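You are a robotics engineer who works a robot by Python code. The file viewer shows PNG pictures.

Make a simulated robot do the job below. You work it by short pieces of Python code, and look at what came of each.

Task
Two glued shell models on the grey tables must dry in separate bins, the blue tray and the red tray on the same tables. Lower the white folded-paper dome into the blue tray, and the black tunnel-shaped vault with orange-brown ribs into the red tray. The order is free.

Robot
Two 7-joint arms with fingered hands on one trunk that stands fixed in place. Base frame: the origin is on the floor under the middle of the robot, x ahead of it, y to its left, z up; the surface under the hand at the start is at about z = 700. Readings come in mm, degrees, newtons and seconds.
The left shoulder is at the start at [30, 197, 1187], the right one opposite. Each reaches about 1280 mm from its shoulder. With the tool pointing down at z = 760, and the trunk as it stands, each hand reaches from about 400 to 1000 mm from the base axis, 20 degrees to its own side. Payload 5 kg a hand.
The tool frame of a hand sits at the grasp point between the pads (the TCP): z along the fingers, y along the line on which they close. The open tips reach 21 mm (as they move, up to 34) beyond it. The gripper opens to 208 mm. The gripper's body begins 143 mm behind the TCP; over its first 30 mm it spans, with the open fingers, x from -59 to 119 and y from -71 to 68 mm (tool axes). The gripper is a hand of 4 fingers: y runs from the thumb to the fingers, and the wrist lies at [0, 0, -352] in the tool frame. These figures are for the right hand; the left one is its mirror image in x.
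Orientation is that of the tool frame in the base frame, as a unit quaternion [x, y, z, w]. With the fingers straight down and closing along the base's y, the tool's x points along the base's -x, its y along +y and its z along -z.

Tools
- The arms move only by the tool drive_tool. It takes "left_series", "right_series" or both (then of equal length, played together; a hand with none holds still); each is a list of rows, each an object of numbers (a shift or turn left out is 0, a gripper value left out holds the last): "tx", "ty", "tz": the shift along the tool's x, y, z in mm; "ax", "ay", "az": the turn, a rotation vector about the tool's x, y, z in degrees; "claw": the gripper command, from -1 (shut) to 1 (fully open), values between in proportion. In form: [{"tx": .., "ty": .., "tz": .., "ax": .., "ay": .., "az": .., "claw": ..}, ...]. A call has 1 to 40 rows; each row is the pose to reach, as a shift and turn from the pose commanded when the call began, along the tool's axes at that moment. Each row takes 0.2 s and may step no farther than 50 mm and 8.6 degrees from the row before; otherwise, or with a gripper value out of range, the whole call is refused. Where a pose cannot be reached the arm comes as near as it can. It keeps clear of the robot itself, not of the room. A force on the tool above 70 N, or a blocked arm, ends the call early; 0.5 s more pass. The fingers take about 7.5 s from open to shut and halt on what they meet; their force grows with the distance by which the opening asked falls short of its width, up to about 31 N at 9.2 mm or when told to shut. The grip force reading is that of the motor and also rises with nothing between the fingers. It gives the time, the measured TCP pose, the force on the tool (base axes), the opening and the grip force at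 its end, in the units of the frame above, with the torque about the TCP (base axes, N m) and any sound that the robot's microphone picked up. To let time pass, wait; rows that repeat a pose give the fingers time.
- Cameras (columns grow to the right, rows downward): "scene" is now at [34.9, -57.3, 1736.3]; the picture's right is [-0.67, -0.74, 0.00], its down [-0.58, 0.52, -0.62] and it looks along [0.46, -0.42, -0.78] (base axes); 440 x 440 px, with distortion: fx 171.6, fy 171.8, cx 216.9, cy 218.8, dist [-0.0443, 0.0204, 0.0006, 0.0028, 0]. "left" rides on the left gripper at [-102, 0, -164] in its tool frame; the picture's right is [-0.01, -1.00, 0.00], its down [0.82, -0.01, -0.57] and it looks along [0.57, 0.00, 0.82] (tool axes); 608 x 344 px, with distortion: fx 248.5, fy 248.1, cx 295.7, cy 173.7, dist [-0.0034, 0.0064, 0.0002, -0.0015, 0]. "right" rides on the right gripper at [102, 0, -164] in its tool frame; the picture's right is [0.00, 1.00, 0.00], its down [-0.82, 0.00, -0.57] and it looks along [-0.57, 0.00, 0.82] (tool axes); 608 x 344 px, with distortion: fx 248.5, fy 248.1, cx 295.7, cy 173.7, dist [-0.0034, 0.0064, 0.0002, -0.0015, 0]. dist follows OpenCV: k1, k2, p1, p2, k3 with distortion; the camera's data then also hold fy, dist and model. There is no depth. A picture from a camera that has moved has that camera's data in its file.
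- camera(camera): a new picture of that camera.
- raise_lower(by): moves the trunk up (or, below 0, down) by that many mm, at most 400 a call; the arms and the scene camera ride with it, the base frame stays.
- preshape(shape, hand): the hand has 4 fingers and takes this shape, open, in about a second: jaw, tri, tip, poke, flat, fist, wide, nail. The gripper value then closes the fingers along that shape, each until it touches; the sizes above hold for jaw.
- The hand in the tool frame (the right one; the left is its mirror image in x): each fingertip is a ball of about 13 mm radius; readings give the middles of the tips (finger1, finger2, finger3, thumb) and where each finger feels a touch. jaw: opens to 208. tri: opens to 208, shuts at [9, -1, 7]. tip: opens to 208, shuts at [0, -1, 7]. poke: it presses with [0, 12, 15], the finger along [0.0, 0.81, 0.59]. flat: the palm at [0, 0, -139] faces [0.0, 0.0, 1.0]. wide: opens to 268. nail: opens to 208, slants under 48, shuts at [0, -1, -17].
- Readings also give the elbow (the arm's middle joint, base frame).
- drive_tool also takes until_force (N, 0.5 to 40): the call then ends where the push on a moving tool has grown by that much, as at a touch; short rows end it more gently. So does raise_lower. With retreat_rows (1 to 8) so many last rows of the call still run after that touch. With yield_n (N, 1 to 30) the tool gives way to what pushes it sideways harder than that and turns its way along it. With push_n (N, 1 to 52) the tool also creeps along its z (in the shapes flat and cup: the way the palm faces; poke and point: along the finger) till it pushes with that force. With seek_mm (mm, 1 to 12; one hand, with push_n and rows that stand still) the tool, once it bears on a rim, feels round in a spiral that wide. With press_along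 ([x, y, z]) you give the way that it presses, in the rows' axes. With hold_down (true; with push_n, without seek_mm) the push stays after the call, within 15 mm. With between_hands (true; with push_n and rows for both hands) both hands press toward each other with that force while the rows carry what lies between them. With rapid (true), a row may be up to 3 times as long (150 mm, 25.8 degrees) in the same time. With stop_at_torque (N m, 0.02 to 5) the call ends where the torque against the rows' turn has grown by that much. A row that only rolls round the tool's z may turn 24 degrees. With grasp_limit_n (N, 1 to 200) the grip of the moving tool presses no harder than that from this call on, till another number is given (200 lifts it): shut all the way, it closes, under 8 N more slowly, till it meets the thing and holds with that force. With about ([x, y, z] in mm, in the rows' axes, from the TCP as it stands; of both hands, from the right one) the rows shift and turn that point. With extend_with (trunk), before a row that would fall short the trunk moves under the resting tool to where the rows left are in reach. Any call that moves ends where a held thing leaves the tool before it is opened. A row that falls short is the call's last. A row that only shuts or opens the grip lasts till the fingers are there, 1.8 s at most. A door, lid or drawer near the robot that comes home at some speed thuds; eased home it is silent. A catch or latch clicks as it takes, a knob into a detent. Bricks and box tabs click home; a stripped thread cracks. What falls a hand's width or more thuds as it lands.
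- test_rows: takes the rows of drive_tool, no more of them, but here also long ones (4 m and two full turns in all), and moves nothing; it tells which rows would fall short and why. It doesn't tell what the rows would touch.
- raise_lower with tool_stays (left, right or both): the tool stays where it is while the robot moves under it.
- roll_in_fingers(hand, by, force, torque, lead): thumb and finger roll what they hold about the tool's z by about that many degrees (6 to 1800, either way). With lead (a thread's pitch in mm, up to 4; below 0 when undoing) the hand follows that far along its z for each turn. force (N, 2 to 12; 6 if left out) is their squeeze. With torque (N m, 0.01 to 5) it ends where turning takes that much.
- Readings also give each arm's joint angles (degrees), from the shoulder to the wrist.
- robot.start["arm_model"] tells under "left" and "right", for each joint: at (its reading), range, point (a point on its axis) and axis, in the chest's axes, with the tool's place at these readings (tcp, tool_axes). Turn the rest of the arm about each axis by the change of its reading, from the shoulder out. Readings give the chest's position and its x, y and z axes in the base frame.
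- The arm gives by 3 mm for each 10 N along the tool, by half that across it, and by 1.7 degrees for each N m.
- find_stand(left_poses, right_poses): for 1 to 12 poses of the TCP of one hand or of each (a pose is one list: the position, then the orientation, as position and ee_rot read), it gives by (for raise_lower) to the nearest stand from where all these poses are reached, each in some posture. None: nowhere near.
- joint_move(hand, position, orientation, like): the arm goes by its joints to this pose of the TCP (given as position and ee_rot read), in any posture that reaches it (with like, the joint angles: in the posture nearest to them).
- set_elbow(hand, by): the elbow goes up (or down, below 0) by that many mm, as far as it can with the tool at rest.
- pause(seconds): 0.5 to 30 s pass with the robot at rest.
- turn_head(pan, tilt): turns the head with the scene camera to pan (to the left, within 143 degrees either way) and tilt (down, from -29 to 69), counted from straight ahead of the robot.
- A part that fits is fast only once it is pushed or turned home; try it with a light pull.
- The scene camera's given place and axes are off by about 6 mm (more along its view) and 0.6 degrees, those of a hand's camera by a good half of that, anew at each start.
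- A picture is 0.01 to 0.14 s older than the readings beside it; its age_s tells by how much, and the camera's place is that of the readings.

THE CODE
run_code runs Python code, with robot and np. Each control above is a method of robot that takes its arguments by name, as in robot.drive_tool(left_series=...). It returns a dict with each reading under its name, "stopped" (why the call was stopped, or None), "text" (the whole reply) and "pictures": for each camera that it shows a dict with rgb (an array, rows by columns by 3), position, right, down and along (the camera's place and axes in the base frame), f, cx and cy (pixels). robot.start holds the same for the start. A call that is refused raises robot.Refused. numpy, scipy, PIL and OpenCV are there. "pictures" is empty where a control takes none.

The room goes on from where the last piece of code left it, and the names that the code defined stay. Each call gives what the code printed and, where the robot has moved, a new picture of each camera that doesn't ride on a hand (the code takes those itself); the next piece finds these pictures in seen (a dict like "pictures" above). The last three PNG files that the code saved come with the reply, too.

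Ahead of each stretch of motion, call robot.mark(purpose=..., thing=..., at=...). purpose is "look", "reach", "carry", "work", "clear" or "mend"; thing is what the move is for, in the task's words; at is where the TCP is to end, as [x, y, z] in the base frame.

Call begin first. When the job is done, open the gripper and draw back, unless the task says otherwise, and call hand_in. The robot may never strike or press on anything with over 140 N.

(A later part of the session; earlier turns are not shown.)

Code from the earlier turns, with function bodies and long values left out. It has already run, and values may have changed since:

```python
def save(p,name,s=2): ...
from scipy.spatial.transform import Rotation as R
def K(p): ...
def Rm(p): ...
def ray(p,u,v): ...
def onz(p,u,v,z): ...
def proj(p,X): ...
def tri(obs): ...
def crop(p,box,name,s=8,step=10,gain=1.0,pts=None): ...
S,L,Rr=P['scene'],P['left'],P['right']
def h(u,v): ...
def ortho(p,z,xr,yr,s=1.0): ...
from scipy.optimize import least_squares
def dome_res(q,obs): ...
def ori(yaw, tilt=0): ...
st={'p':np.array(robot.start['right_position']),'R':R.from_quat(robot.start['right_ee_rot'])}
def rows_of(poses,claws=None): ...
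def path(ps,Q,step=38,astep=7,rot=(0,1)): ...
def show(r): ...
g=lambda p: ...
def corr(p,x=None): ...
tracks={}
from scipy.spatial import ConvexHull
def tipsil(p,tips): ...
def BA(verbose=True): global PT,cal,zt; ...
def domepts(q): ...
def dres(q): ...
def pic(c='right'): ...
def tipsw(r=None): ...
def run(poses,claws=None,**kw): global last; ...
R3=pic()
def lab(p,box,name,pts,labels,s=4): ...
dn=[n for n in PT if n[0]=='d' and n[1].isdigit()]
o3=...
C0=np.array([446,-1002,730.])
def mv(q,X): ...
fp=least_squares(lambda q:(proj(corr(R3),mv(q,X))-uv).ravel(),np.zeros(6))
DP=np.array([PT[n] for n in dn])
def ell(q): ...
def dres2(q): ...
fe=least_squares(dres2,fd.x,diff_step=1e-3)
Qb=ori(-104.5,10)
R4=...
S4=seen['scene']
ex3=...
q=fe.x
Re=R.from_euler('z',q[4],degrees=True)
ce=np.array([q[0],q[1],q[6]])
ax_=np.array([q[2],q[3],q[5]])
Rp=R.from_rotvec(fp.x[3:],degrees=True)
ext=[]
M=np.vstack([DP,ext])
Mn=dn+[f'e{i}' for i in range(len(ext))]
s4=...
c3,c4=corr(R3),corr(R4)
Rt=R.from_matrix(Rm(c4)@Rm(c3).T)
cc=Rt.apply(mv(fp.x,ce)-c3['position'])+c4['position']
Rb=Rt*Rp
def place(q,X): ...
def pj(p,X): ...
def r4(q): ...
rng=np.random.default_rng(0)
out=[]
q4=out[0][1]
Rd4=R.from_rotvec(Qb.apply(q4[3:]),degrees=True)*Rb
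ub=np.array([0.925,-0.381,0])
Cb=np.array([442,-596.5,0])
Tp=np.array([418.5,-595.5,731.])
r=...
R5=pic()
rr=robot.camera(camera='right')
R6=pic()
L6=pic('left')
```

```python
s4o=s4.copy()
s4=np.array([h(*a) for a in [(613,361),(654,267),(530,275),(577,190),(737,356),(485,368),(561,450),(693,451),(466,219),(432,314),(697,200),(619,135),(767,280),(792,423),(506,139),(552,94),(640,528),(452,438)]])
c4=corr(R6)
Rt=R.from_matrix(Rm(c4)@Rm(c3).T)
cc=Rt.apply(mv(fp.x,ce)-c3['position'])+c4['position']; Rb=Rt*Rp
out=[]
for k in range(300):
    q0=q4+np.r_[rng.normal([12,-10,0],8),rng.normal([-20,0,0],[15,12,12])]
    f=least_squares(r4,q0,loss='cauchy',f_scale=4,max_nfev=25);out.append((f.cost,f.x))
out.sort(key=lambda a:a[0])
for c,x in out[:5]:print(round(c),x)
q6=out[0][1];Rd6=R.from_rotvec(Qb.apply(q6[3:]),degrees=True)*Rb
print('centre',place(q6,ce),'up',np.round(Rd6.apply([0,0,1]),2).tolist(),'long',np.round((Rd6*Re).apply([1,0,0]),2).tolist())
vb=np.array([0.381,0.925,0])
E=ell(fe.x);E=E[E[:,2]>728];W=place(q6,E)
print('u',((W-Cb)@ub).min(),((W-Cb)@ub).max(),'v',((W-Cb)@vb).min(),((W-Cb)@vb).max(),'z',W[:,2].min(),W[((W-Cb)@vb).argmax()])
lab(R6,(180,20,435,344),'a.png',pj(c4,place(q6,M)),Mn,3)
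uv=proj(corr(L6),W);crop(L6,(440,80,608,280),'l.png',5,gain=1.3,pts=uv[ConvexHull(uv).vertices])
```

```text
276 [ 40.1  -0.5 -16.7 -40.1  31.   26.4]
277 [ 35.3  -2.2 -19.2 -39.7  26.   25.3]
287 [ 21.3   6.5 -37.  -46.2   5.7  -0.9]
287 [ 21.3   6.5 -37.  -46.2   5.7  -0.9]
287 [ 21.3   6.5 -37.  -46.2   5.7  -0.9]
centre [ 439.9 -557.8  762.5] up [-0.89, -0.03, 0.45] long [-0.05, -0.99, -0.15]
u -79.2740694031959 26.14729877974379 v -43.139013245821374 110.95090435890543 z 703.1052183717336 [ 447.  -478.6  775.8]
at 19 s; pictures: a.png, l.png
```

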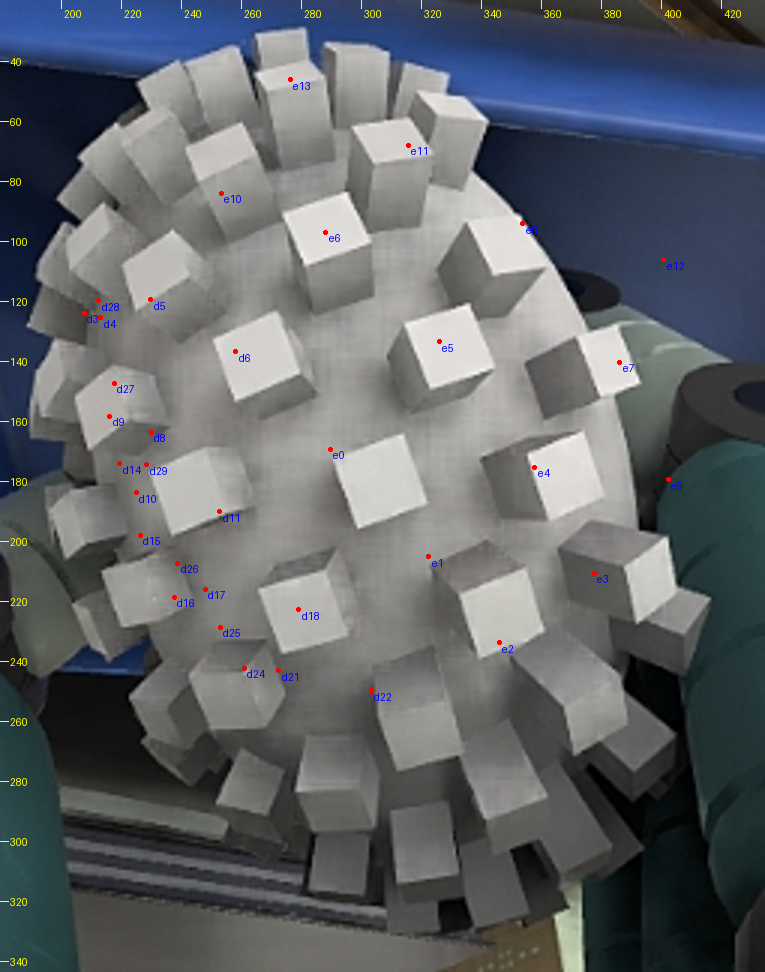

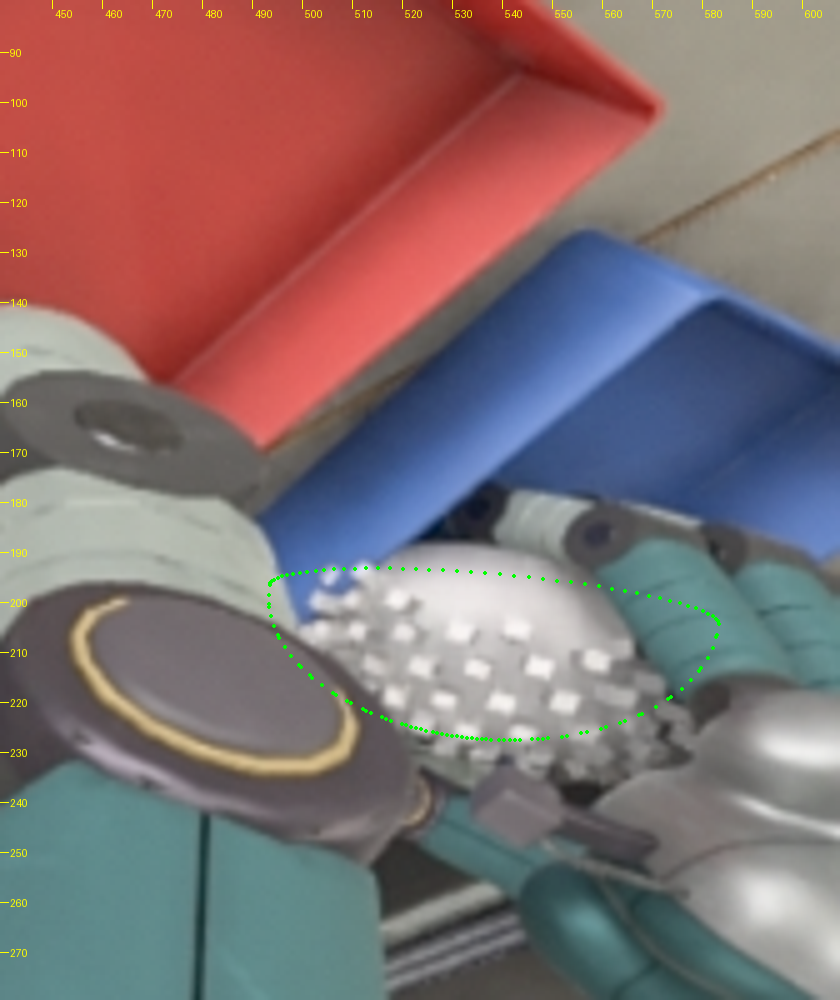

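```python
m6={'e4':(613,361),'e7':(654,267),'e5':(530,275),'e8':(577,190),'e9':(737,356),'e0':(483,368),'e1':(561,450),'e3':(693,451),'e6':(464,217),'d6':(428,314),'e12':(699,201),'e11':(506,139),'e2':(640,533),'d18':(512,507),'d11':(445,438)}
m6={k:np.array(h(*v)) for k,v in m6.items()}
m4=dict(zip(['e5','e8','e7','e4','e0','e1','e3','e9','d6','e6','d18','e2','d11','d22','e11','e12','e10','d5'],s4o[:18]))
m3={**{k:np.array(v)/5+[199.5,64.5] for k,v in o3.items()},**{f'e{i}':v for i,v in enumerate(ex3)}}
def pose_of(Rd,c): return np.r_[c,Rd.as_rotvec(degrees=True)]
def ap(q,X): return R.from_rotvec(q[3:],degrees=True).apply(X-ce)+q[:3]
P3=pose_of(Rp,mv(fp.x,ce));P4=pose_of(Rd4,[453.9,-593,861.6])
qq=out[2][1];P6=pose_of(R.from_rotvec(Qb.apply(qq[3:]),degrees=True)*Rb,place(qq,ce))
sg=np.array([0.7 if n[0]=='d' else 8 for n in Mn])[:,None]
views=[(corr(R3),m3),(corr(R4),m4),(corr(R6),m6)]
def rj(x):
    X=x[18:].reshape(-1,3);o=[((X-M)/sg).ravel()]
    for k,(p,m) in enumerate(views):
        o.append((pj(p,ap(x[6*k:6*k+6],X[[Mn.index(n) for n in m]]))-np.array(list(m.values()))).ravel())
    return np.concatenate(o)
fj=least_squares(rj,np.r_[P3,P4,P6,M.ravel()],loss='soft_l1');print(np.sqrt(np.mean(fj.fun**2)))
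M2=fj.x[18:].reshape(-1,3)
print('local e', Re.inv().apply(M2[-14:]-ce))
for k in range(3):
    q=fj.x[6*k:6*k+6];Rd=R.from_rotvec(q[3:],degrees=True)
    print(q[:3],'up',np.round(Rd.apply([0,0,1]),2).tolist(),'long',np.round((Rd*Re).apply([1,0,0]),2).tolist())
    W=ap(q,E);print('u',((W-Cb)@ub).min(),((W-Cb)@ub).max(),'v',((W-Cb)@vb).min(),((W-Cb)@vb).max(),'z',W[:,2].min(),W[((W-Cb)@vb).argmax()])
uv=proj(corr(L6),W);crop(L6,(440,80,608,280),'l.png',5,gain=1.3,pts=uv[ConvexHull(uv).vertices])
for z in (752,757,762): print(z,[((onz(corr(R6),*h(*a),z)-Cb)@np.c_[ub,vb]) for a in [(170,54),(700,126),(1190,184)]],[((onz(corr(R4),*a,z)-Cb)@np.c_[ub,vb]) for a in [(137,2),(470,49)]])
```

```text
0.5218405765546965
local e [[-48.4  42.1  29.4]
 [-36.8  53.   27.7]
 [-22.2  60.4  26.3]
 [-29.7  62.3  14. ]
 [-44.4  55.2  15.2]
 [-56.5  44.6  16.4]
 [-64.7  31.6  18.2]
 [-50.4  53.6   3.7]
 [-61.6  42.5   4.1]
 [-35.6  60.3   1.7]
 [-67.7  21.2  24. ]
 [-70.1  31.3   6.6]
 [-51.8  48.4  -8.6]
 [-74.1  20.3  13.8]]
[ 454.8 -994.8  748.6] up [-0.18, -0.08, 0.98] long [0.73, -0.68, 0.07]
u 84.85754071082401 242.34428325483927 v -430.57336781232675 -296.85434306102457 z 733.1613414433875 [ 471.2 -929.4  754.7]
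[ 457.  -590.8  864.3] up [-0.68, 0.03, 0.73] long [0.26, -0.92, 0.28]
u -56.576438049600085 70.2918563607764 v -63.120189568667634 84.36995984201683 z 816.0680009066432 [ 466.6 -515.4  866.6]
[ 439.4 -564.2  784.2] up [-0.85, -0.13, 0.51] long [0.23, -0.96, 0.13]
u -82.04072348729201 38.77157148220076 v -45.55832518460298 99.68930960563372 z 726.7066779321535 [ 436.  -486.3  794. ]
752 [array([-128.3,   82.9]), array([-7.4, 81.7]), array([129. ,  81.9])] [array([-126.7,   84.4]), array([124.2,  84.2])]
757 [array([-124.9,   84.6]), array([-8.7, 83.5]), array([122.2,  83.6])] [array([-124.3,   85.6]), array([120.7,  85.4])]
762 [array([-121.4,   86.3]), array([-10.1,  85.2]), array([115.5,  85.3])] [array([-121.8,   86.8]), array([117.1,  86.6])]
at 19 s; pictures: l.png
```

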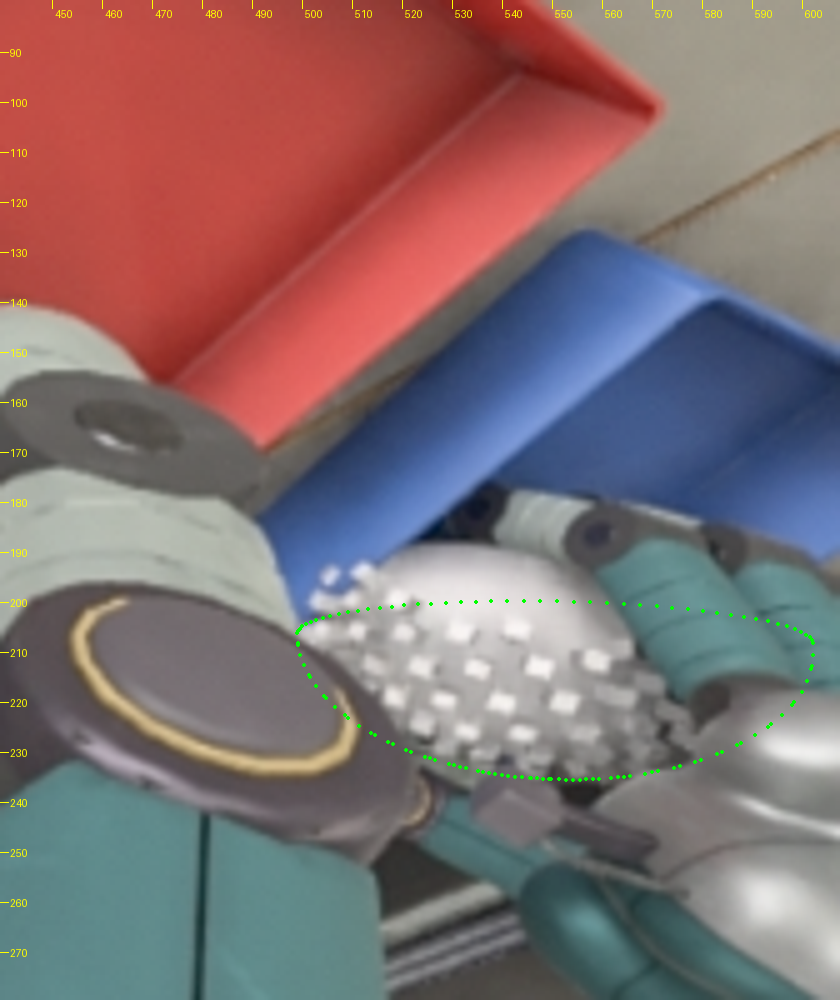

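```python
cl=lambda w: w/104-1
p0=st['p'].copy();ps=[];cs=[]
for f_ in (0.35,0.75,1.0):
    ps.append((p0-vb*17*f_+ub*3*f_+[0,0,-3*f_],ori(-104.5,10*(1-f_))));cs.append(cl(32))
Qb0=ori(-104.5,0)
for i in range(1,13):
    ps.append((p0-vb*(17-0.3*i)+ub*(3+i)+[0,0,-3-min(i,2)],Qb0));cs.append(cl(32+6*i))
robot.mark(purpose='carry',thing='white folded-paper dome',at=ps[-1][0].tolist())
r=run(ps,cs);print(tipsw())
R7=pic();save(R7,'r.png');L7=pic('left');crop(L7,(440,80,608,280),'l.png',5,gain=1.3)
```

```text
cmd [ 427.3 -613.6  726. ] stopped None
clock: 23.0
right_position: [426.8, -614.2, 728.9]
right_ee_rot: [0.791, 0.612, 0.0, 0.002]
right_wrist_force: [0.9, 0.0, -0.6]
right_torque: [-0.02, -0.01, -0.03]
right_width: 102.7
right_gripper_force: 0.1
right_shape: jaw
right_fingertips: [[36.7, 64.0, 7.7], [-0.6, 64.4, 8.8], [-37.0, 64.6, 7.9], [0.0, -66.6, 6.1]]
right_joint angles: [30.1, 33.5, -21.4, 113.4, -5.7, 19.8, -27.2]
right_elbow: [279.5, -477.5, 1482.1]
right joints allow a turn about the tool's z of: [260.0, -190.0]
trunk travel left (down, up): [-40.0, 450.0]
chest position: [4.8, -3.1, 1186.1]
[[ 498.  -594.8  721.3]
 [ 489.  -631.   720.3]
 [ 480.1 -666.3  721.3]
 [ 362.3 -597.5  722.6]]
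at 23 s; pictures: scene, r.png, l.png
```

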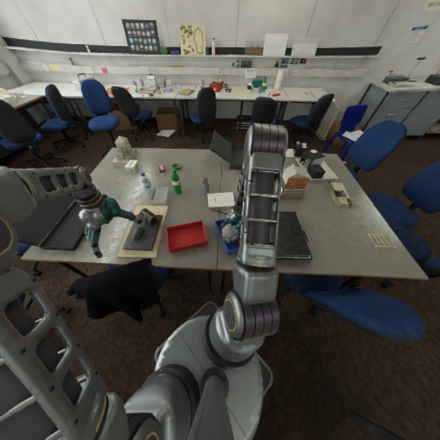

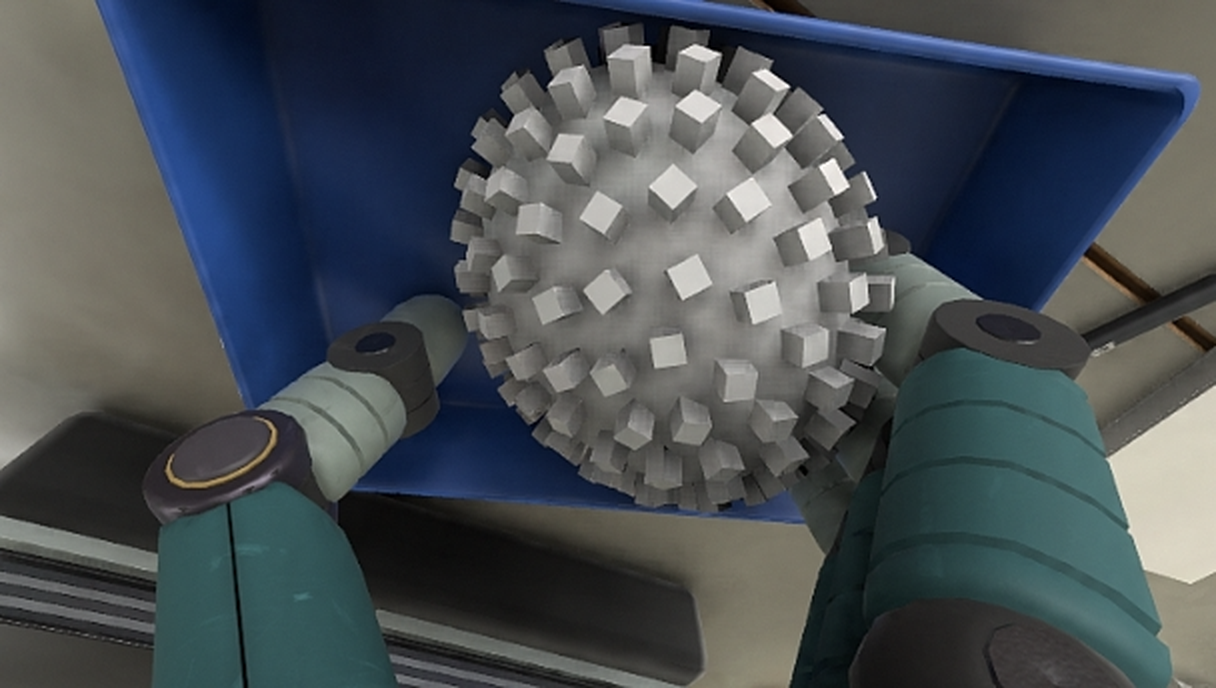

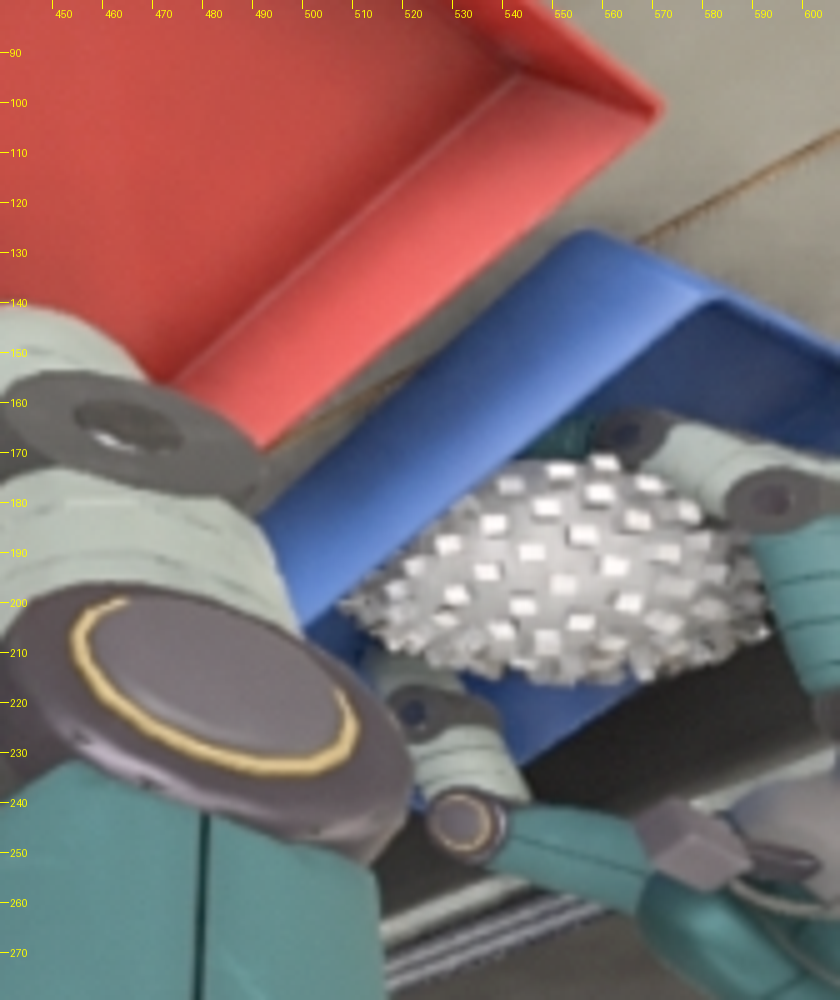

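```python
m7={'d6':(673,186),'d5':(601,212),'e0':(748,200),'d11':(689,276),'d18':(764,302),'d8':(603,292),'d17':(668,352),'e1':(815,238),'d4':(548,306),'d10':(607,381),'e5':(701,104)}
m7={k:np.array(h(*v)) for k,v in m7.items()}
f7=least_squares(lambda q:(pj(corr(R7),ap(q,M2[[Mn.index(n) for n in m7]]))-np.array(list(m7.values()))).ravel(),[450,-600,740,0,0,-30],loss='soft_l1');print(f7.x,f7.fun)
Rd=R.from_rotvec(f7.x[3:],degrees=True);print('up',np.round(Rd.apply([0,0,1]),2).tolist())
W=ap(f7.x,E);Q=R.from_quat(last['right_ee_rot']);tp=np.array(last['right_position'])
Wt=Q.inv().apply(W-tp)
for x in (37,0,-37):
    m=abs(Wt[:,0]-x)<12;print(x,Wt[m,1].min(),Wt[m,1].max())
print('dome uv',((W-Cb)@np.c_[ub,vb]).min(0),((W-Cb)@np.c_[ub,vb]).max(0),'tcp',(tp-Cb)@np.c_[ub,vb])
print((tipsw()-Cb)@np.c_[ub,vb])
camt=Q.inv().apply(corr(R7)['position']-tp)
def intool(uv,x):
    d=Q.inv().apply(ray(corr(R7),*h(*uv)));return camt+d*(x-camt[0])/d[0]
for w,a,b,c,d in [(208,(967,243),(1040,337),(257,347),(230,451)),(178,(950,243),(1063,340),(282,345),(195,462)),(103,(868,240),(1007,328),(376,343),(221,452))]:
    print(w,intool(a,51),intool(b,53),intool(c,15),intool(d,18))
for a in [(360,492),(790,522),(130,90),(1060,280)]: print((onz(corr(R7),*h(*a),757)-Cb)@np.c_[ub,vb])
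for z in (725,732): 
    c=corr(S);print(z,onz(c,150.3,226,z),onz(c,158,220,z),onz(c,152,216,z+60),onz(c,143,208.5,z+60))
```

```text
[ 460.5 -605.4  766.3    1.2  -34.4  -29.9] [ -7.2   1.2  -3.4   0.9  -6.4  -2.8  -0.3   0.4   2.9   1.7   5.5  -2.3
  10.5  11.3  -0.5  -2.8   0.7 -15.7  -1.6  -6.3  27.8  14.7]
up [-0.54, 0.13, 0.83]
37 -35.24425486780839 86.51970896012858
0 -33.53866174373302 89.05047890743022
-37 -18.32425823724174 84.38398120126234
dome uv [-47.1 -77. ] [81.3 74.6] tcp [ -7.3 -22.2]
[[ 51.1  22.9]
 [ 56.6 -14. ]
 [ 61.8 -50. ]
 [-73.3 -31.3]]
208 [ 51.  106.6 -29.4] [ 53.   87.8 -81.5] [  15.  -115.9  -24.8] [ 18.  -93.3 -75.9]
178 [ 51.  101.8 -29.2] [ 53.   91.5 -82.7] [  15.  -108.   -23.8] [ 18.  -99.8 -79.4]
103 [ 51.   79.5 -26.2] [ 53.   83.7 -78. ] [ 15.  -76.1 -23.4] [ 18.  -95.4 -76.2]
[-98.4 -91.2]
[ 86.9 -90.6]
[-132.2   54.9]
[127.7  34.5]
725 [ 895.9 -201.6  725. ] [ 906.2 -272.6  725. ] [ 916.  -246.7  785. ] [1026.9 -233.   785. ]
732 [ 889.9 -200.6  732. ] [ 900.1 -271.1  732. ] [ 909.5 -245.3  792. ] [1019.6 -231.7  792. ]
at 23 s; pictures: none, as the robot has not moved
```

```python
m7={'d11':(673,186),'d8':(601,212),'d18':(748,200),'d17':(689,276),'d21':(764,302),'d10':(603,292),'d16':(668,352),'d22':(815,238),'d9':(548,306),'d15':(607,381),'e0':(701,104),'d6':(625,112),'d4':(530,220)}
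m7={k:np.array(h(*v)) for k,v in m7.items()}
f7=least_squares(lambda q:(pj(corr(R7),ap(q,M2[[Mn.index(n) for n in m7]]))-np.array(list(m7.values()))).ravel(),[450,-600,740,0,0,-30],loss='soft_l1');print(f7.x,f7.fun)
Rd=R.from_rotvec(f7.x[3:],degrees=True);print('up',np.round(Rd.apply([0,0,1]),2).tolist())
W=ap(f7.x,E)
Wt=Q.inv().apply(W-tp)
for x in (37,0,-37):
    m=abs(Wt[:,0]-x)<12;print(x,Wt[m,1].min(),Wt[m,1].max())
print('dome uv',((W-Cb)@np.c_[ub,vb]).min(0),((W-Cb)@np.c_[ub,vb]).max(0))
for t in (5,7,9,11,13):
    print(t,[robot.find_stand(right_poses=[[x,-232,z]+list(ori(7,t).as_quat())])['text'] for x,z in ((950,755),(962,755),(930,890))])
```

```text
[ 455.3 -591.3  748.3    1.1  -20.8  -26.8] [-0.3 -0.4 -0.1 -0.   1.2 -1.2  0.   0.2 -0.1  0.7  0.4  0.3 -0.8 -0.5
 -0.   0.4  0.2  0.6  0.8 -0.2 -1.1  0.6  0.3  0.1 -0.4 -1.2]
up [-0.35, 0.06, 0.94]
37 -46.71282494025066 87.38535816049267
0 -39.72542679922501 88.13646770487244
-37 -15.477773268429246 76.16471253788119
dome uv [-60.4 -64.8] [78.8 84.5]
5 ['by: None', 'by: None', 'by: 0.0']
7 ['by: None', 'by: None', 'by: 0.0']
9 ['by: 0.0', 'by: None', 'by: 0.0']
11 ['by: 0.0', 'by: 0.0', 'by: 0.0']
13 ['by: 0.0', 'by: 0.0', 'by: 0.0']
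at 23 s; pictures: scene
```

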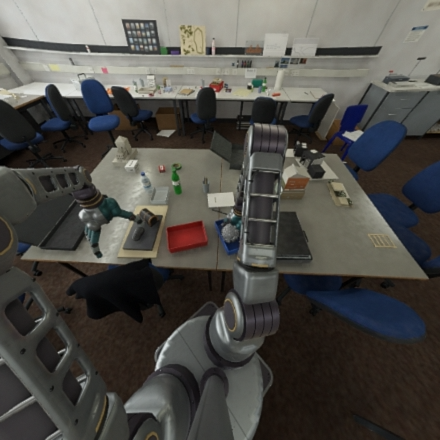

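```python
p0=st['p'].copy();ps=[];cs=[]
n=12
for i in range(1,n+1):
    f_=i/n
    ps.append((p0+ub*14*f_+vb*14*f_,ori(-104.5-8*f_,0)));cs.append(cl(104+66*f_))
robot.mark(purpose='clear',thing='white folded-paper dome',at=ps[-1][0].tolist())
r=run(ps,cs);print((tipsw()-Cb)@np.c_[ub,vb])
R8=pic();save(R8,'r.png');L8=pic('left');crop(L8,(440,80,608,280),'l.png',5,gain=1.3)
```

```text
cmd [ 445.6 -606.   726. ] stopped None
clock: 25.8
right_position: [445.7, -604.6, 729.5]
right_ee_rot: [0.831, 0.556, 0.0, 0.0]
right_wrist_force: [-0.4, 0.7, -0.3]
right_torque: [-0.02, 0.04, -0.01]
right_width: 166.7
right_gripper_force: 0.2
right_shape: jaw
right_fingertips: [[37.1, 96.7, 8.0], [-0.1, 96.7, 8.4], [-37.1, 98.7, 9.7], [-0.3, -100.2, 5.9]]
right_touch: [[37.0, 118.9, -26.4], [-0.4, 118.7, -25.7], -, -]
right_joint angles: [26.6, 34.8, -23.6, 112.0, -2.6, 20.9, -20.0]
right_elbow: [295.1, -467.7, 1480.8]
right joints allow a turn about the tool's z of: [250.0, -200.0]
trunk travel left (down, up): [-40.0, 450.0]
chest position: [4.8, -3.0, 1186.1]
[[103.3  31. ]
 [103.2  -6.3]
 [105.2 -43.3]
 [-93.7  -6.3]]
at 26 s; pictures: scene, r.png, l.png
```

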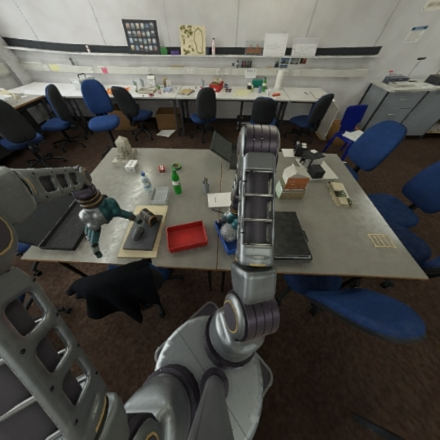

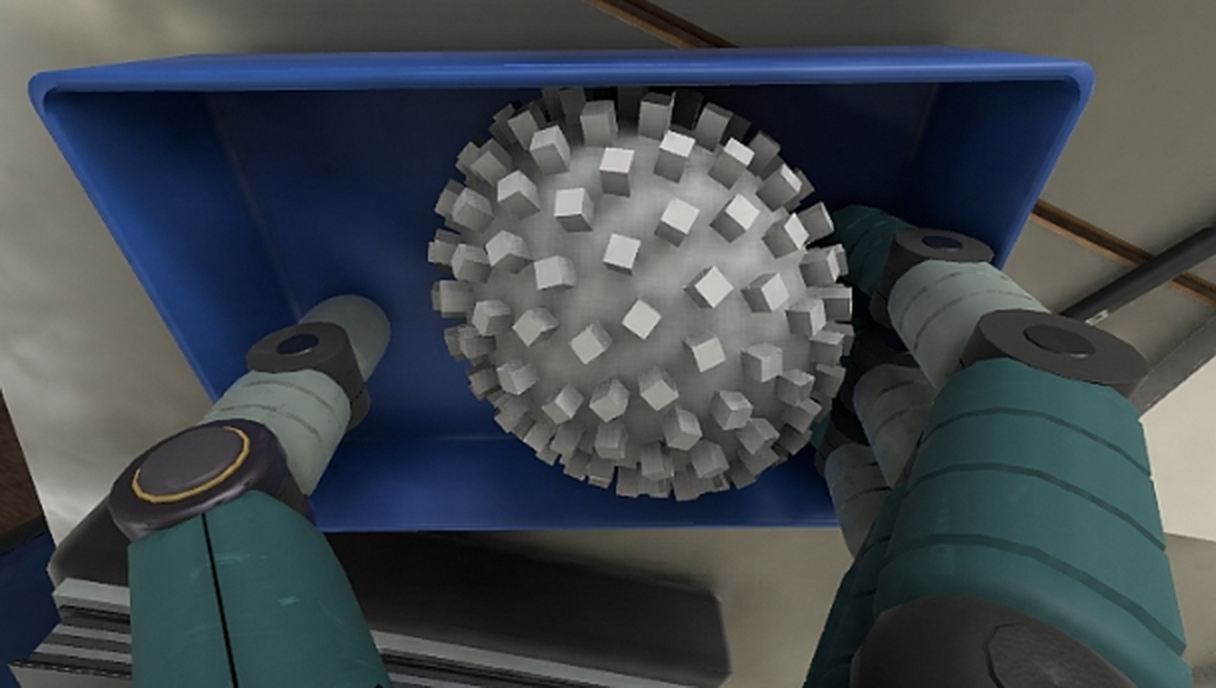

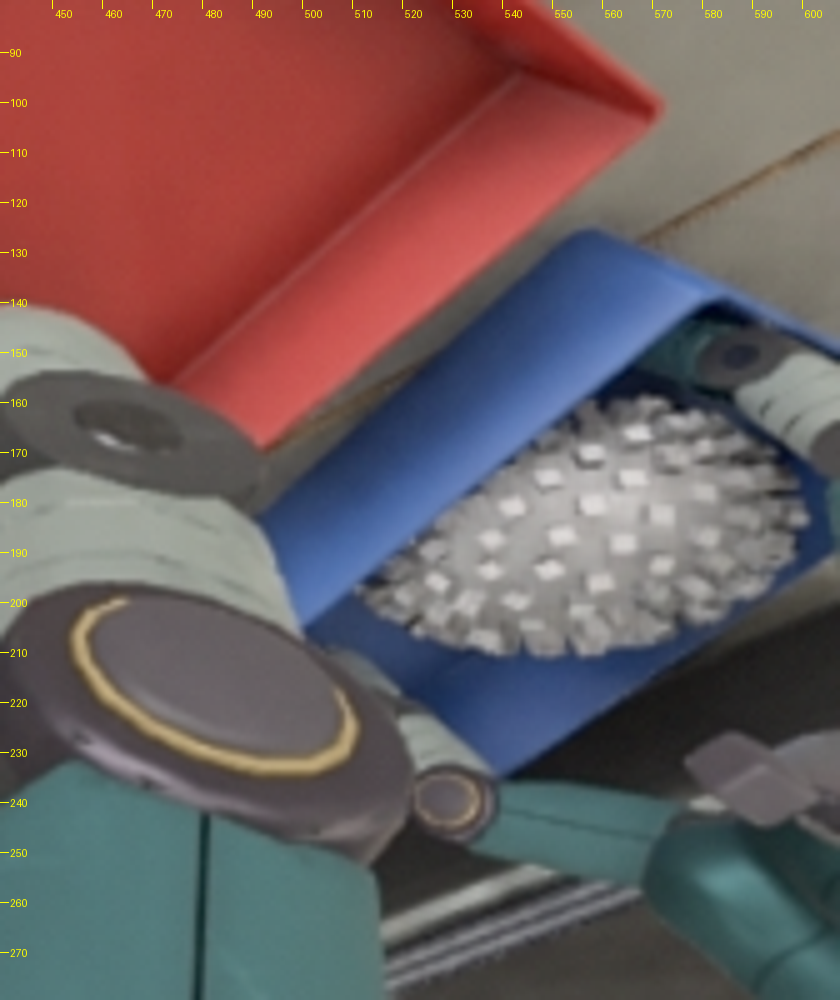

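```python
p0=st['p'].copy();Q0=st['R']
ps=[(p0+ub*a+[0,0,b],Q0) for a,b in [(-1.5,3),(-1,10),(2,20),(4,33),(5,52),(5,78),(5,108)]]
robot.mark(purpose='clear',thing='white folded-paper dome',at=ps[-1][0].tolist())
r=run(ps)
Qv=ori(5,11);preV=np.array([955,-230,758.])-135*Qv.apply([0,0,1])
ps=path([[560,-530,875],[760,-365,895],preV],Qv,step=44,astep=8)
t=robot.test_rows(right_series=rows_of(ps));print(preV,len(ps),t['text'])
if r['stopped'] is None and 'every row' in t['text']:
    robot.mark(purpose='reach',thing='black tunnel-shaped vault',at=preV.tolist())
    r=run(ps,[cl(w) for w in np.linspace(170,135,len(ps))])
    V1=pic();save(V1,'r.png');L9=pic('left');crop(L9,(440,80,608,280),'l.png',5,gain=1.3)
```

```text
cmd [ 450.2 -607.9  834. ] stopped None
clock: 28.1
right_position: [448.8, -605.7, 837.6]
right_ee_rot: [0.831, 0.556, 0.0, 0.0]
right_wrist_force: [0.4, -0.7, -0.7]
right_torque: [0.01, -0.03, 0.02]
right_width: 170.3
right_gripper_force: 0.1
right_shape: jaw
right_fingertips: [[36.0, 97.7, 8.2], [-0.2, 98.0, 8.2], [-37.1, 98.7, 9.7], [-0.3, -100.8, 6.0]]
right_joint angles: [19.8, 24.4, -27.7, 112.7, -6.2, 31.2, -16.7]
right_elbow: [242.1, -433.8, 1549.6]
right joints allow a turn about the tool's z of: [250.0, -190.0]
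trunk travel left (down, up): [-40.0, 450.0]
chest position: [4.7, -2.8, 1186.1]
[ 929.3 -232.2  890.5] 20 every row is in reach
right fingertips at the last pose, as now bent (base frame): [[885.0, -137.0, 879.0], [921.0, -134.0, 886.0], [957.0, -131.0, 892.0], [938.0, -333.0, 889.0]]
cmd [ 929.3 -232.2  890.5] stopped None
clock: 33.2
right_position: [927.2, -232.9, 893.1]
right_ee_rot: [-0.043, 0.994, 0.003, 0.097]
right_wrist_force: [-0.1, 0.2, 0.6]
right_torque: [0.03, -0.04, 0.0]
right_width: 134.6
right_gripper_force: 0.2
right_shape: jaw
right_fingertips: [[36.6, 80.2, 8.1], [0.3, 79.5, 7.9], [-36.9, 79.7, 7.8], [0.2, -83.4, 6.0]]
right_joint angles: [3.9, 54.8, 5.3, 63.7, -29.3, 52.8, -82.1]
right_elbow: [446.0, -302.2, 1407.6]
right joints allow a turn about the tool's z of: [290.0, -100.0]
trunk travel left (down, up): [-40.0, 450.0]
chest position: [5.9, -1.1, 1185.9]
at 33 s; pictures: scene, r.png, l.png
```

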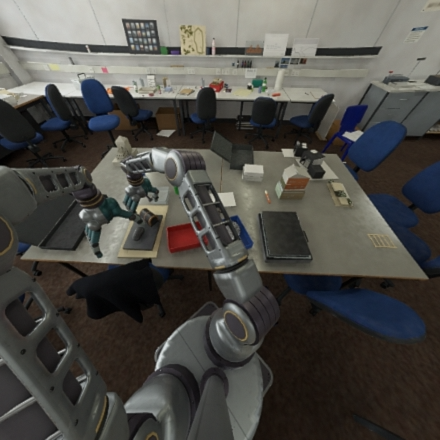

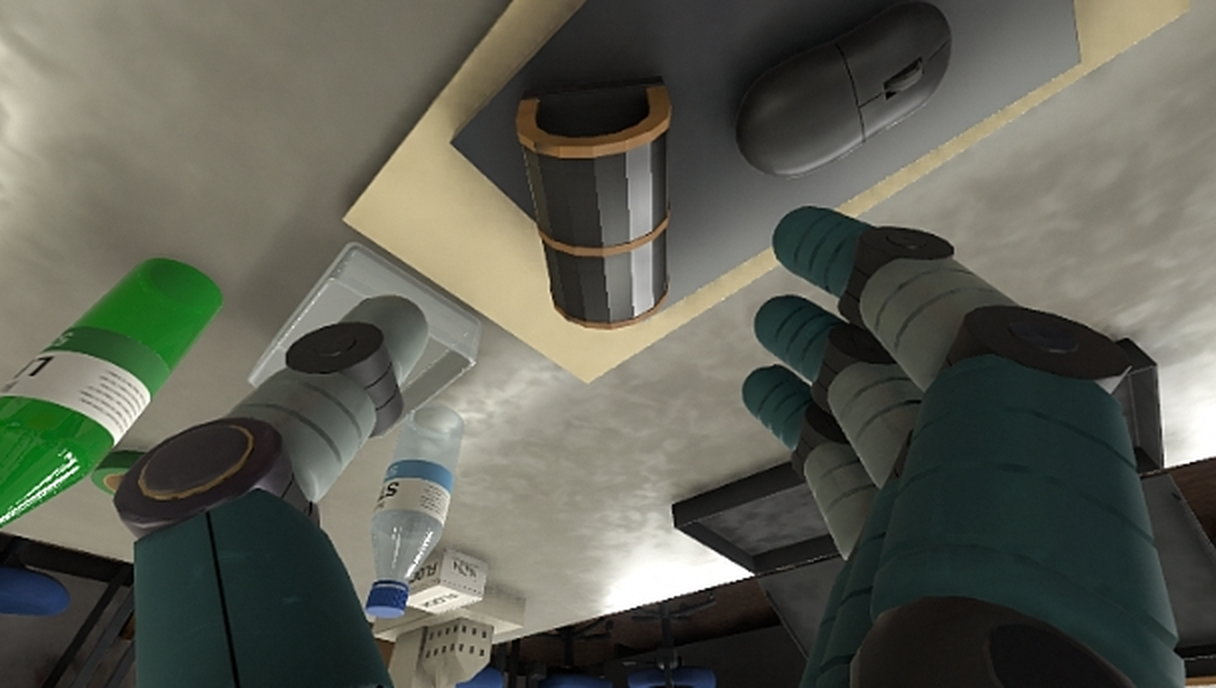

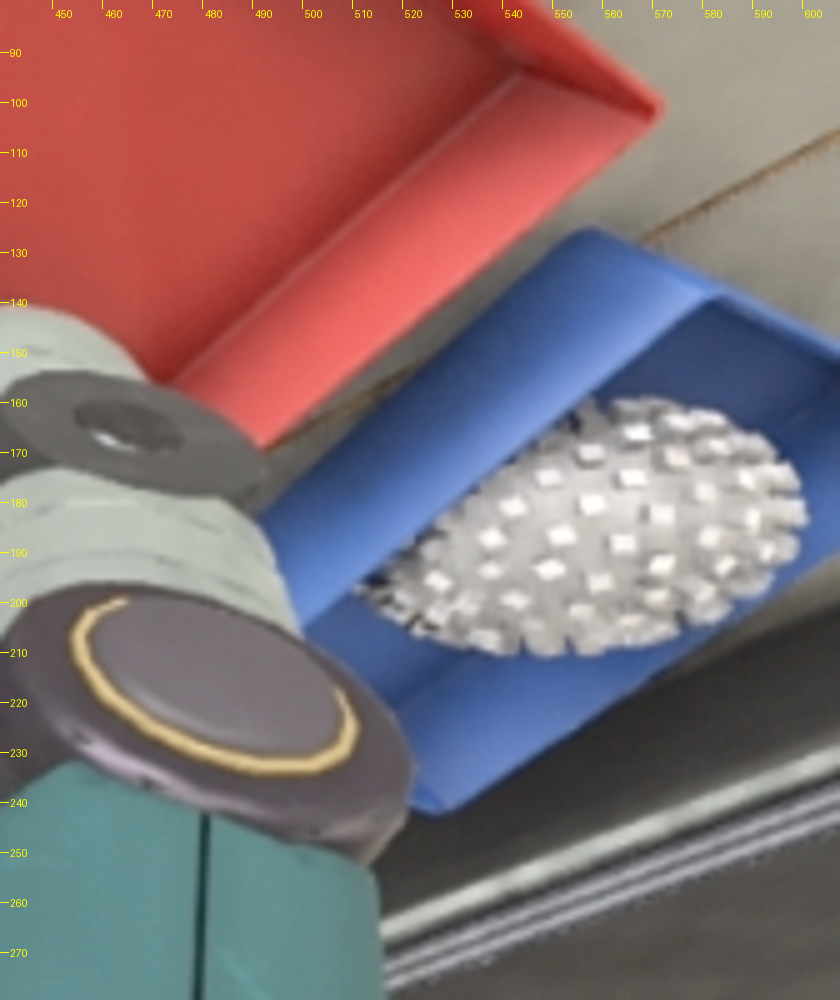

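```python
S9=seen['scene'];S9['cam']='scene'
crop(V1,(210,20,380,200),'a.png',6,gain=1.7)
crop(S4,(112,198,172,262),'b.png',16,gain=1.4,step=5)
crop(V1,(360,0,608,120),'c.png',5,gain=1.5)
```

```text
at 33 s; pictures: a.png, b.png, c.png
```

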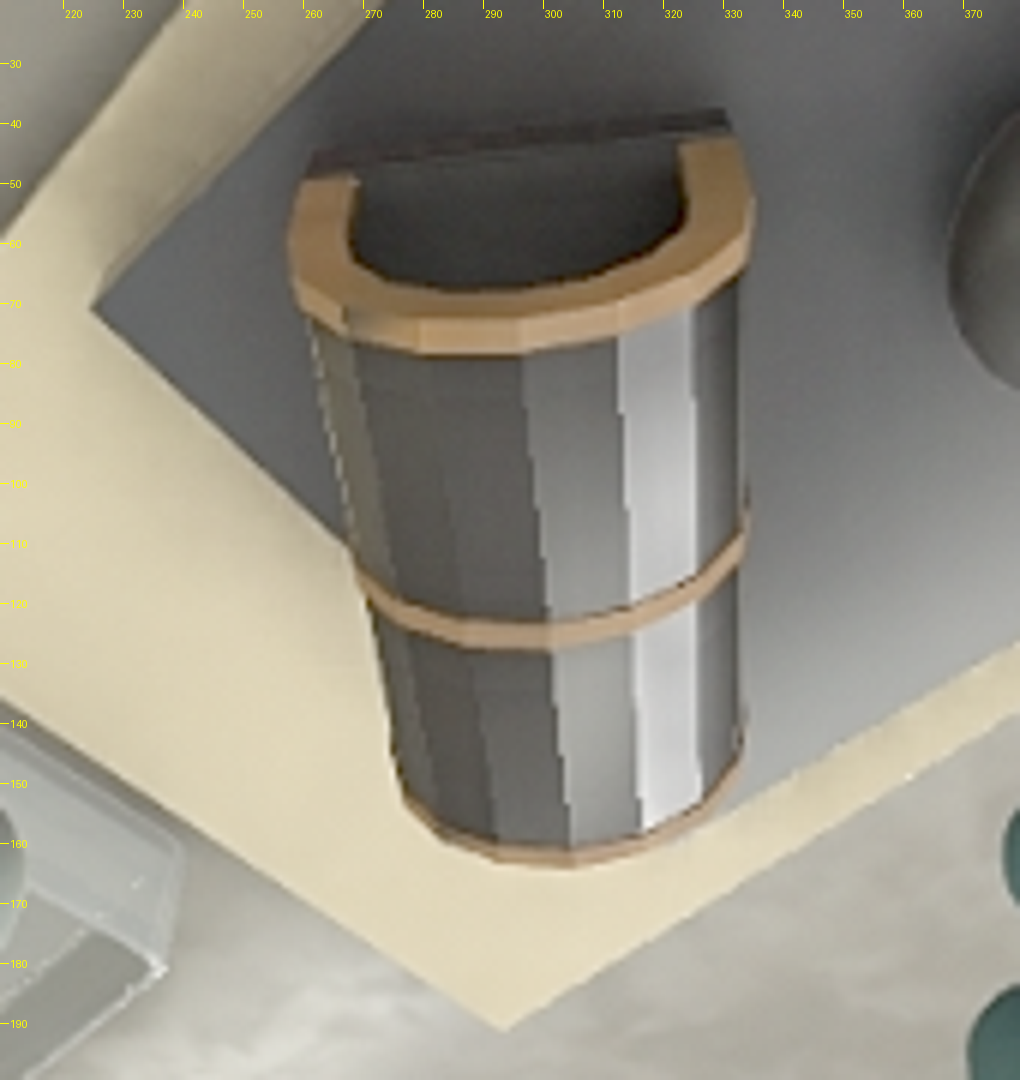

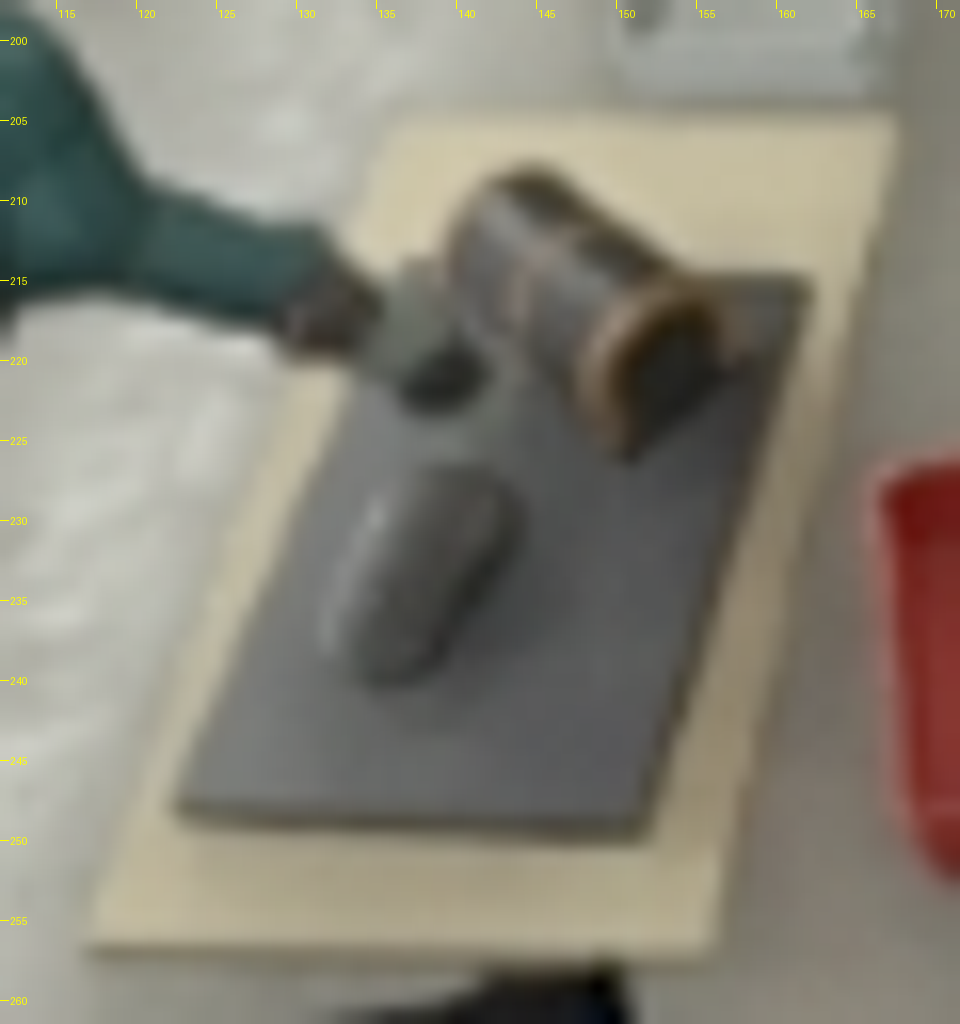

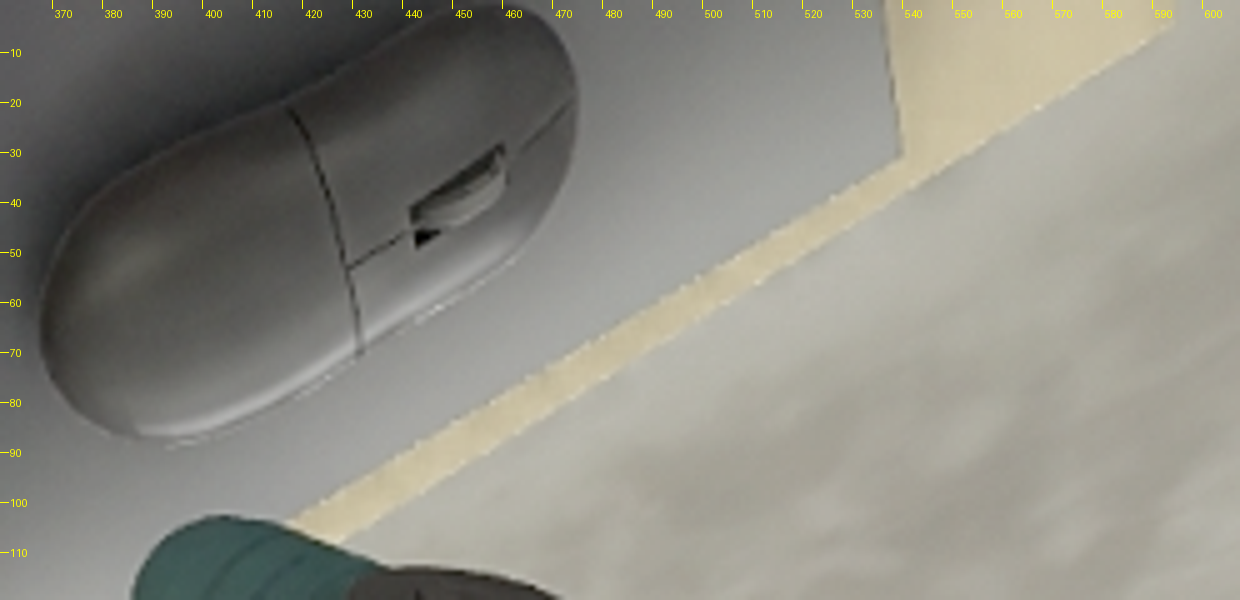

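```python
tracks['board2'].append((V1,*h(343,219)))
tracks['board3']=[(V1,293.3,191.3),(S4,135.8,205)]
tracks['board4']=[(V1,*h(1189,10)),(S4,116.5,256.5)]
tracks['dark2']=[(V1,224.5,71),(S4,162.3,214.6)]
tracks['dark3']=[(V1,540.2,30.7),(S4,122,247.8)]
tracks['vA']=[(V1,330.3,37.5),(S4,150.6,226.7)]
tracks['vB']=[(V1,261.7,44.8),(S4,158.3,220.3)]
BA()
for n in PT:
    if n[:2] in('bo','da','vA','vB','re'): print(n,PT[n])
cv_=corr(V1);cs_=corr(S4)
# vault model: near-end centre, heading, half width, height, length, base z
def vpt(q,s,a): 
    x,y,an,w,hh,Ln,z0=q
    return R.from_euler('z',an,degrees=True).apply(np.c_[np.full(len(a),s*Ln),w*np.cos(a),hh*np.sin(a)])+[x,y,z0]
A=np.linspace(0,np.pi,200)
arcs=[(cv_,0,[(259.5,49.5),(257.5,59),(260,65.5),(267.5,70.3),(279,72.3),(296,72.2),(312,69.3),(325,64.5),(333,58),(335,52.5),(331.7,42)]),
 (cv_,0.5,[(271,117.5),(277,122),(287,125),(301,125.3),(314,122.6),(325,118),(332,110.5)]),
 (cv_,1,[(277,154),(283,160),(292,163.3),(304.5,164),(316.5,161.5),(327,155.5),(333,147)]),
 (cs_,0.03,[(150.3,225),(148.3,221.5),(150,217.5),(154,215.7),(157,217.5)]),
 (cs_,1,[(139.5,213),(141.3,209.3),(144.7,207.7)])]
def rv(q):
    o=[]
    for p,s,pts in arcs:
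        uv=proj(p,vpt(q,s,A));o+=list(np.linalg.norm(np.array(pts)[:,None]-uv[None],axis=2).min(1))
    o+=list((proj(cv_,vpt(q,0,np.array([0,np.pi])))-[(331.7,42),(259.5,49.5)]).ravel())
    o.append((q[6]-(np.mean([PT[f'dark{i}'][2] for i in (1,2,3)])+6))/3)
    return np.array(o)
fv=least_squares(rv,[890,-236,9,38,55,130,735],diff_step=1e-3);print(fv.x,fv.fun)
ortho(cv_,745,(820,1080),(-350,-40),3).save('a.png')
```

```text
[[1.54, 0.43, -2.24, -0.3, 0.65, 0.2], [1.9, -0.78, -0.15, -0.09, 0.49, -0.21], [-1.17, -4.23, -2.56, 0.21, -0.17, 0.61]] zt 701.2869646829943 2.7971242360077526 rms 0.4907568317083222
book1 [ 624.3 -821.8  713.7]
book2 [ 766.2 -647.4  705.4]
book3 [ 894.  -745.2  706.1]
book4 [ 753.8 -919.3  711. ]
redA [ 779.8 -272.3  760.7]
redB [ 661.7 -500.1  756.8]
redC [ 515.7 -432.   752.8]
redD [ 625.9 -190.9  757.5]
board1 [ 658.5 -105.6  711.7]
board2 [1002.8 -413.1  706.9]
dark1 [ 714.8 -109.9  733.4]
board3 [1175.1 -219.2  710.9]
board4 [834.4  86.8 715. ]
dark2 [ 933.3 -323.5  719.2]
dark3 [857.1  31.2 734.3]
vA [ 879.8 -197.5  734.6]
vB [ 893.9 -273.9  732.2]
[ 891.3 -235.5    9.5   43.6   71.1  119.5  736.5] [ 2.1  0.3  1.8  1.2  0.7  1.5  0.9  0.9  1.9  1.   2.7  1.6  1.   0.5
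  1.5  1.   1.1  1.7  1.7  1.2  0.5  1.7  0.7  1.2  2.   1.6  0.1  0.
  0.3  0.6  1.   0.6  0.3  2.6  0.6 -2.   0.7  0.5]
at 33 s; pictures: a.png
```

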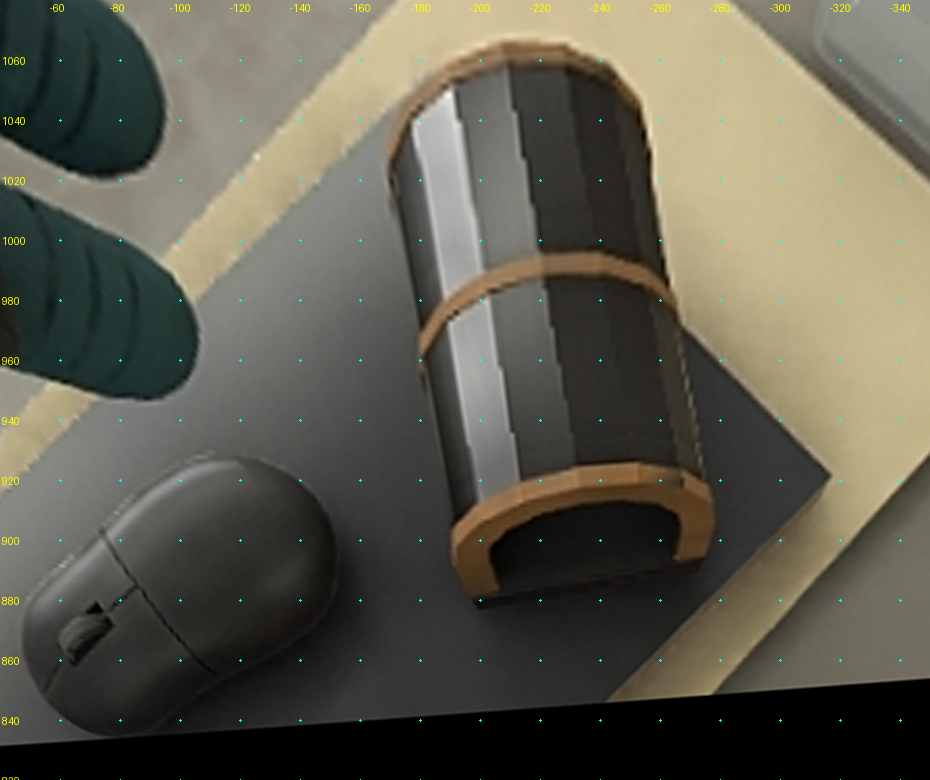

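```python
Qv=ori(10,10.5);zv=Qv.apply([0,0,1]);yv=Qv.apply([0,1,0])
Gv=np.array([949,-225.3,762.])
Av=Gv-4*yv+[0,0,4]
ps=path([Av-55*zv,Av],Qv,step=22,rot=(0,.5))
t=robot.test_rows(right_series=rows_of(ps+[(Gv-[0,0,4],Qv)]));print(len(ps),t['text'])
if 'every row' in t['text']:
    robot.mark(purpose='reach',thing='black tunnel-shaped vault',at=Gv.tolist())
    cs=[cl(max(104,135-6*(i+1))) for i in range(len(ps))];print(cs)
    r=run(ps,cs);print(tipsw())
    V2=pic();save(V2,'r.png')
    crop(V2,(190,40,430,290),'a.png',4,gain=1.6)
```

```text
8 every row is in reach
right fingertips at the last pose, as now bent (base frame): [[900.0, -153.0, 747.0], [936.0, -146.0, 754.0], [972.0, -140.0, 761.0], [964.0, -307.0, 756.0]]
[0.24038461538461542, 0.1826923076923077, 0.125, 0.06730769230769229, 0.009615384615384581, 0.0, 0.0, 0.0]
cmd [ 949.7 -229.2  766. ] stopped None
clock: 35.4
right_position: [948.1, -229.5, 769.7]
right_ee_rot: [-0.087, 0.992, 0.007, 0.094]
right_wrist_force: [-0.5, 0.4, -0.3]
right_torque: [-0.01, 0.0, 0.01]
right_width: 103.5
right_gripper_force: 0.1
right_shape: jaw
right_fingertips: [[37.7, 64.0, 8.4], [-0.3, 62.9, 7.9], [-37.3, 63.9, 8.2], [-0.1, -68.0, 6.1]]
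right_joint angles: [6.9, 66.2, 5.9, 56.6, -30.6, 48.2, -88.2]
right_elbow: [482.4, -295.8, 1314.2]
right joints allow a turn about the tool's z of: [300.0, -90.0]
trunk travel left (down, up): [-40.0, 450.0]
chest position: [6.1, -1.0, 1185.9]
[[ 902.1 -172.7  754.2]
 [ 938.9 -167.3  761.8]
 [ 974.6 -159.9  768.5]
 [ 961.1 -296.3  763.9]]
at 35 s; pictures: scene, r.png, a.png
```

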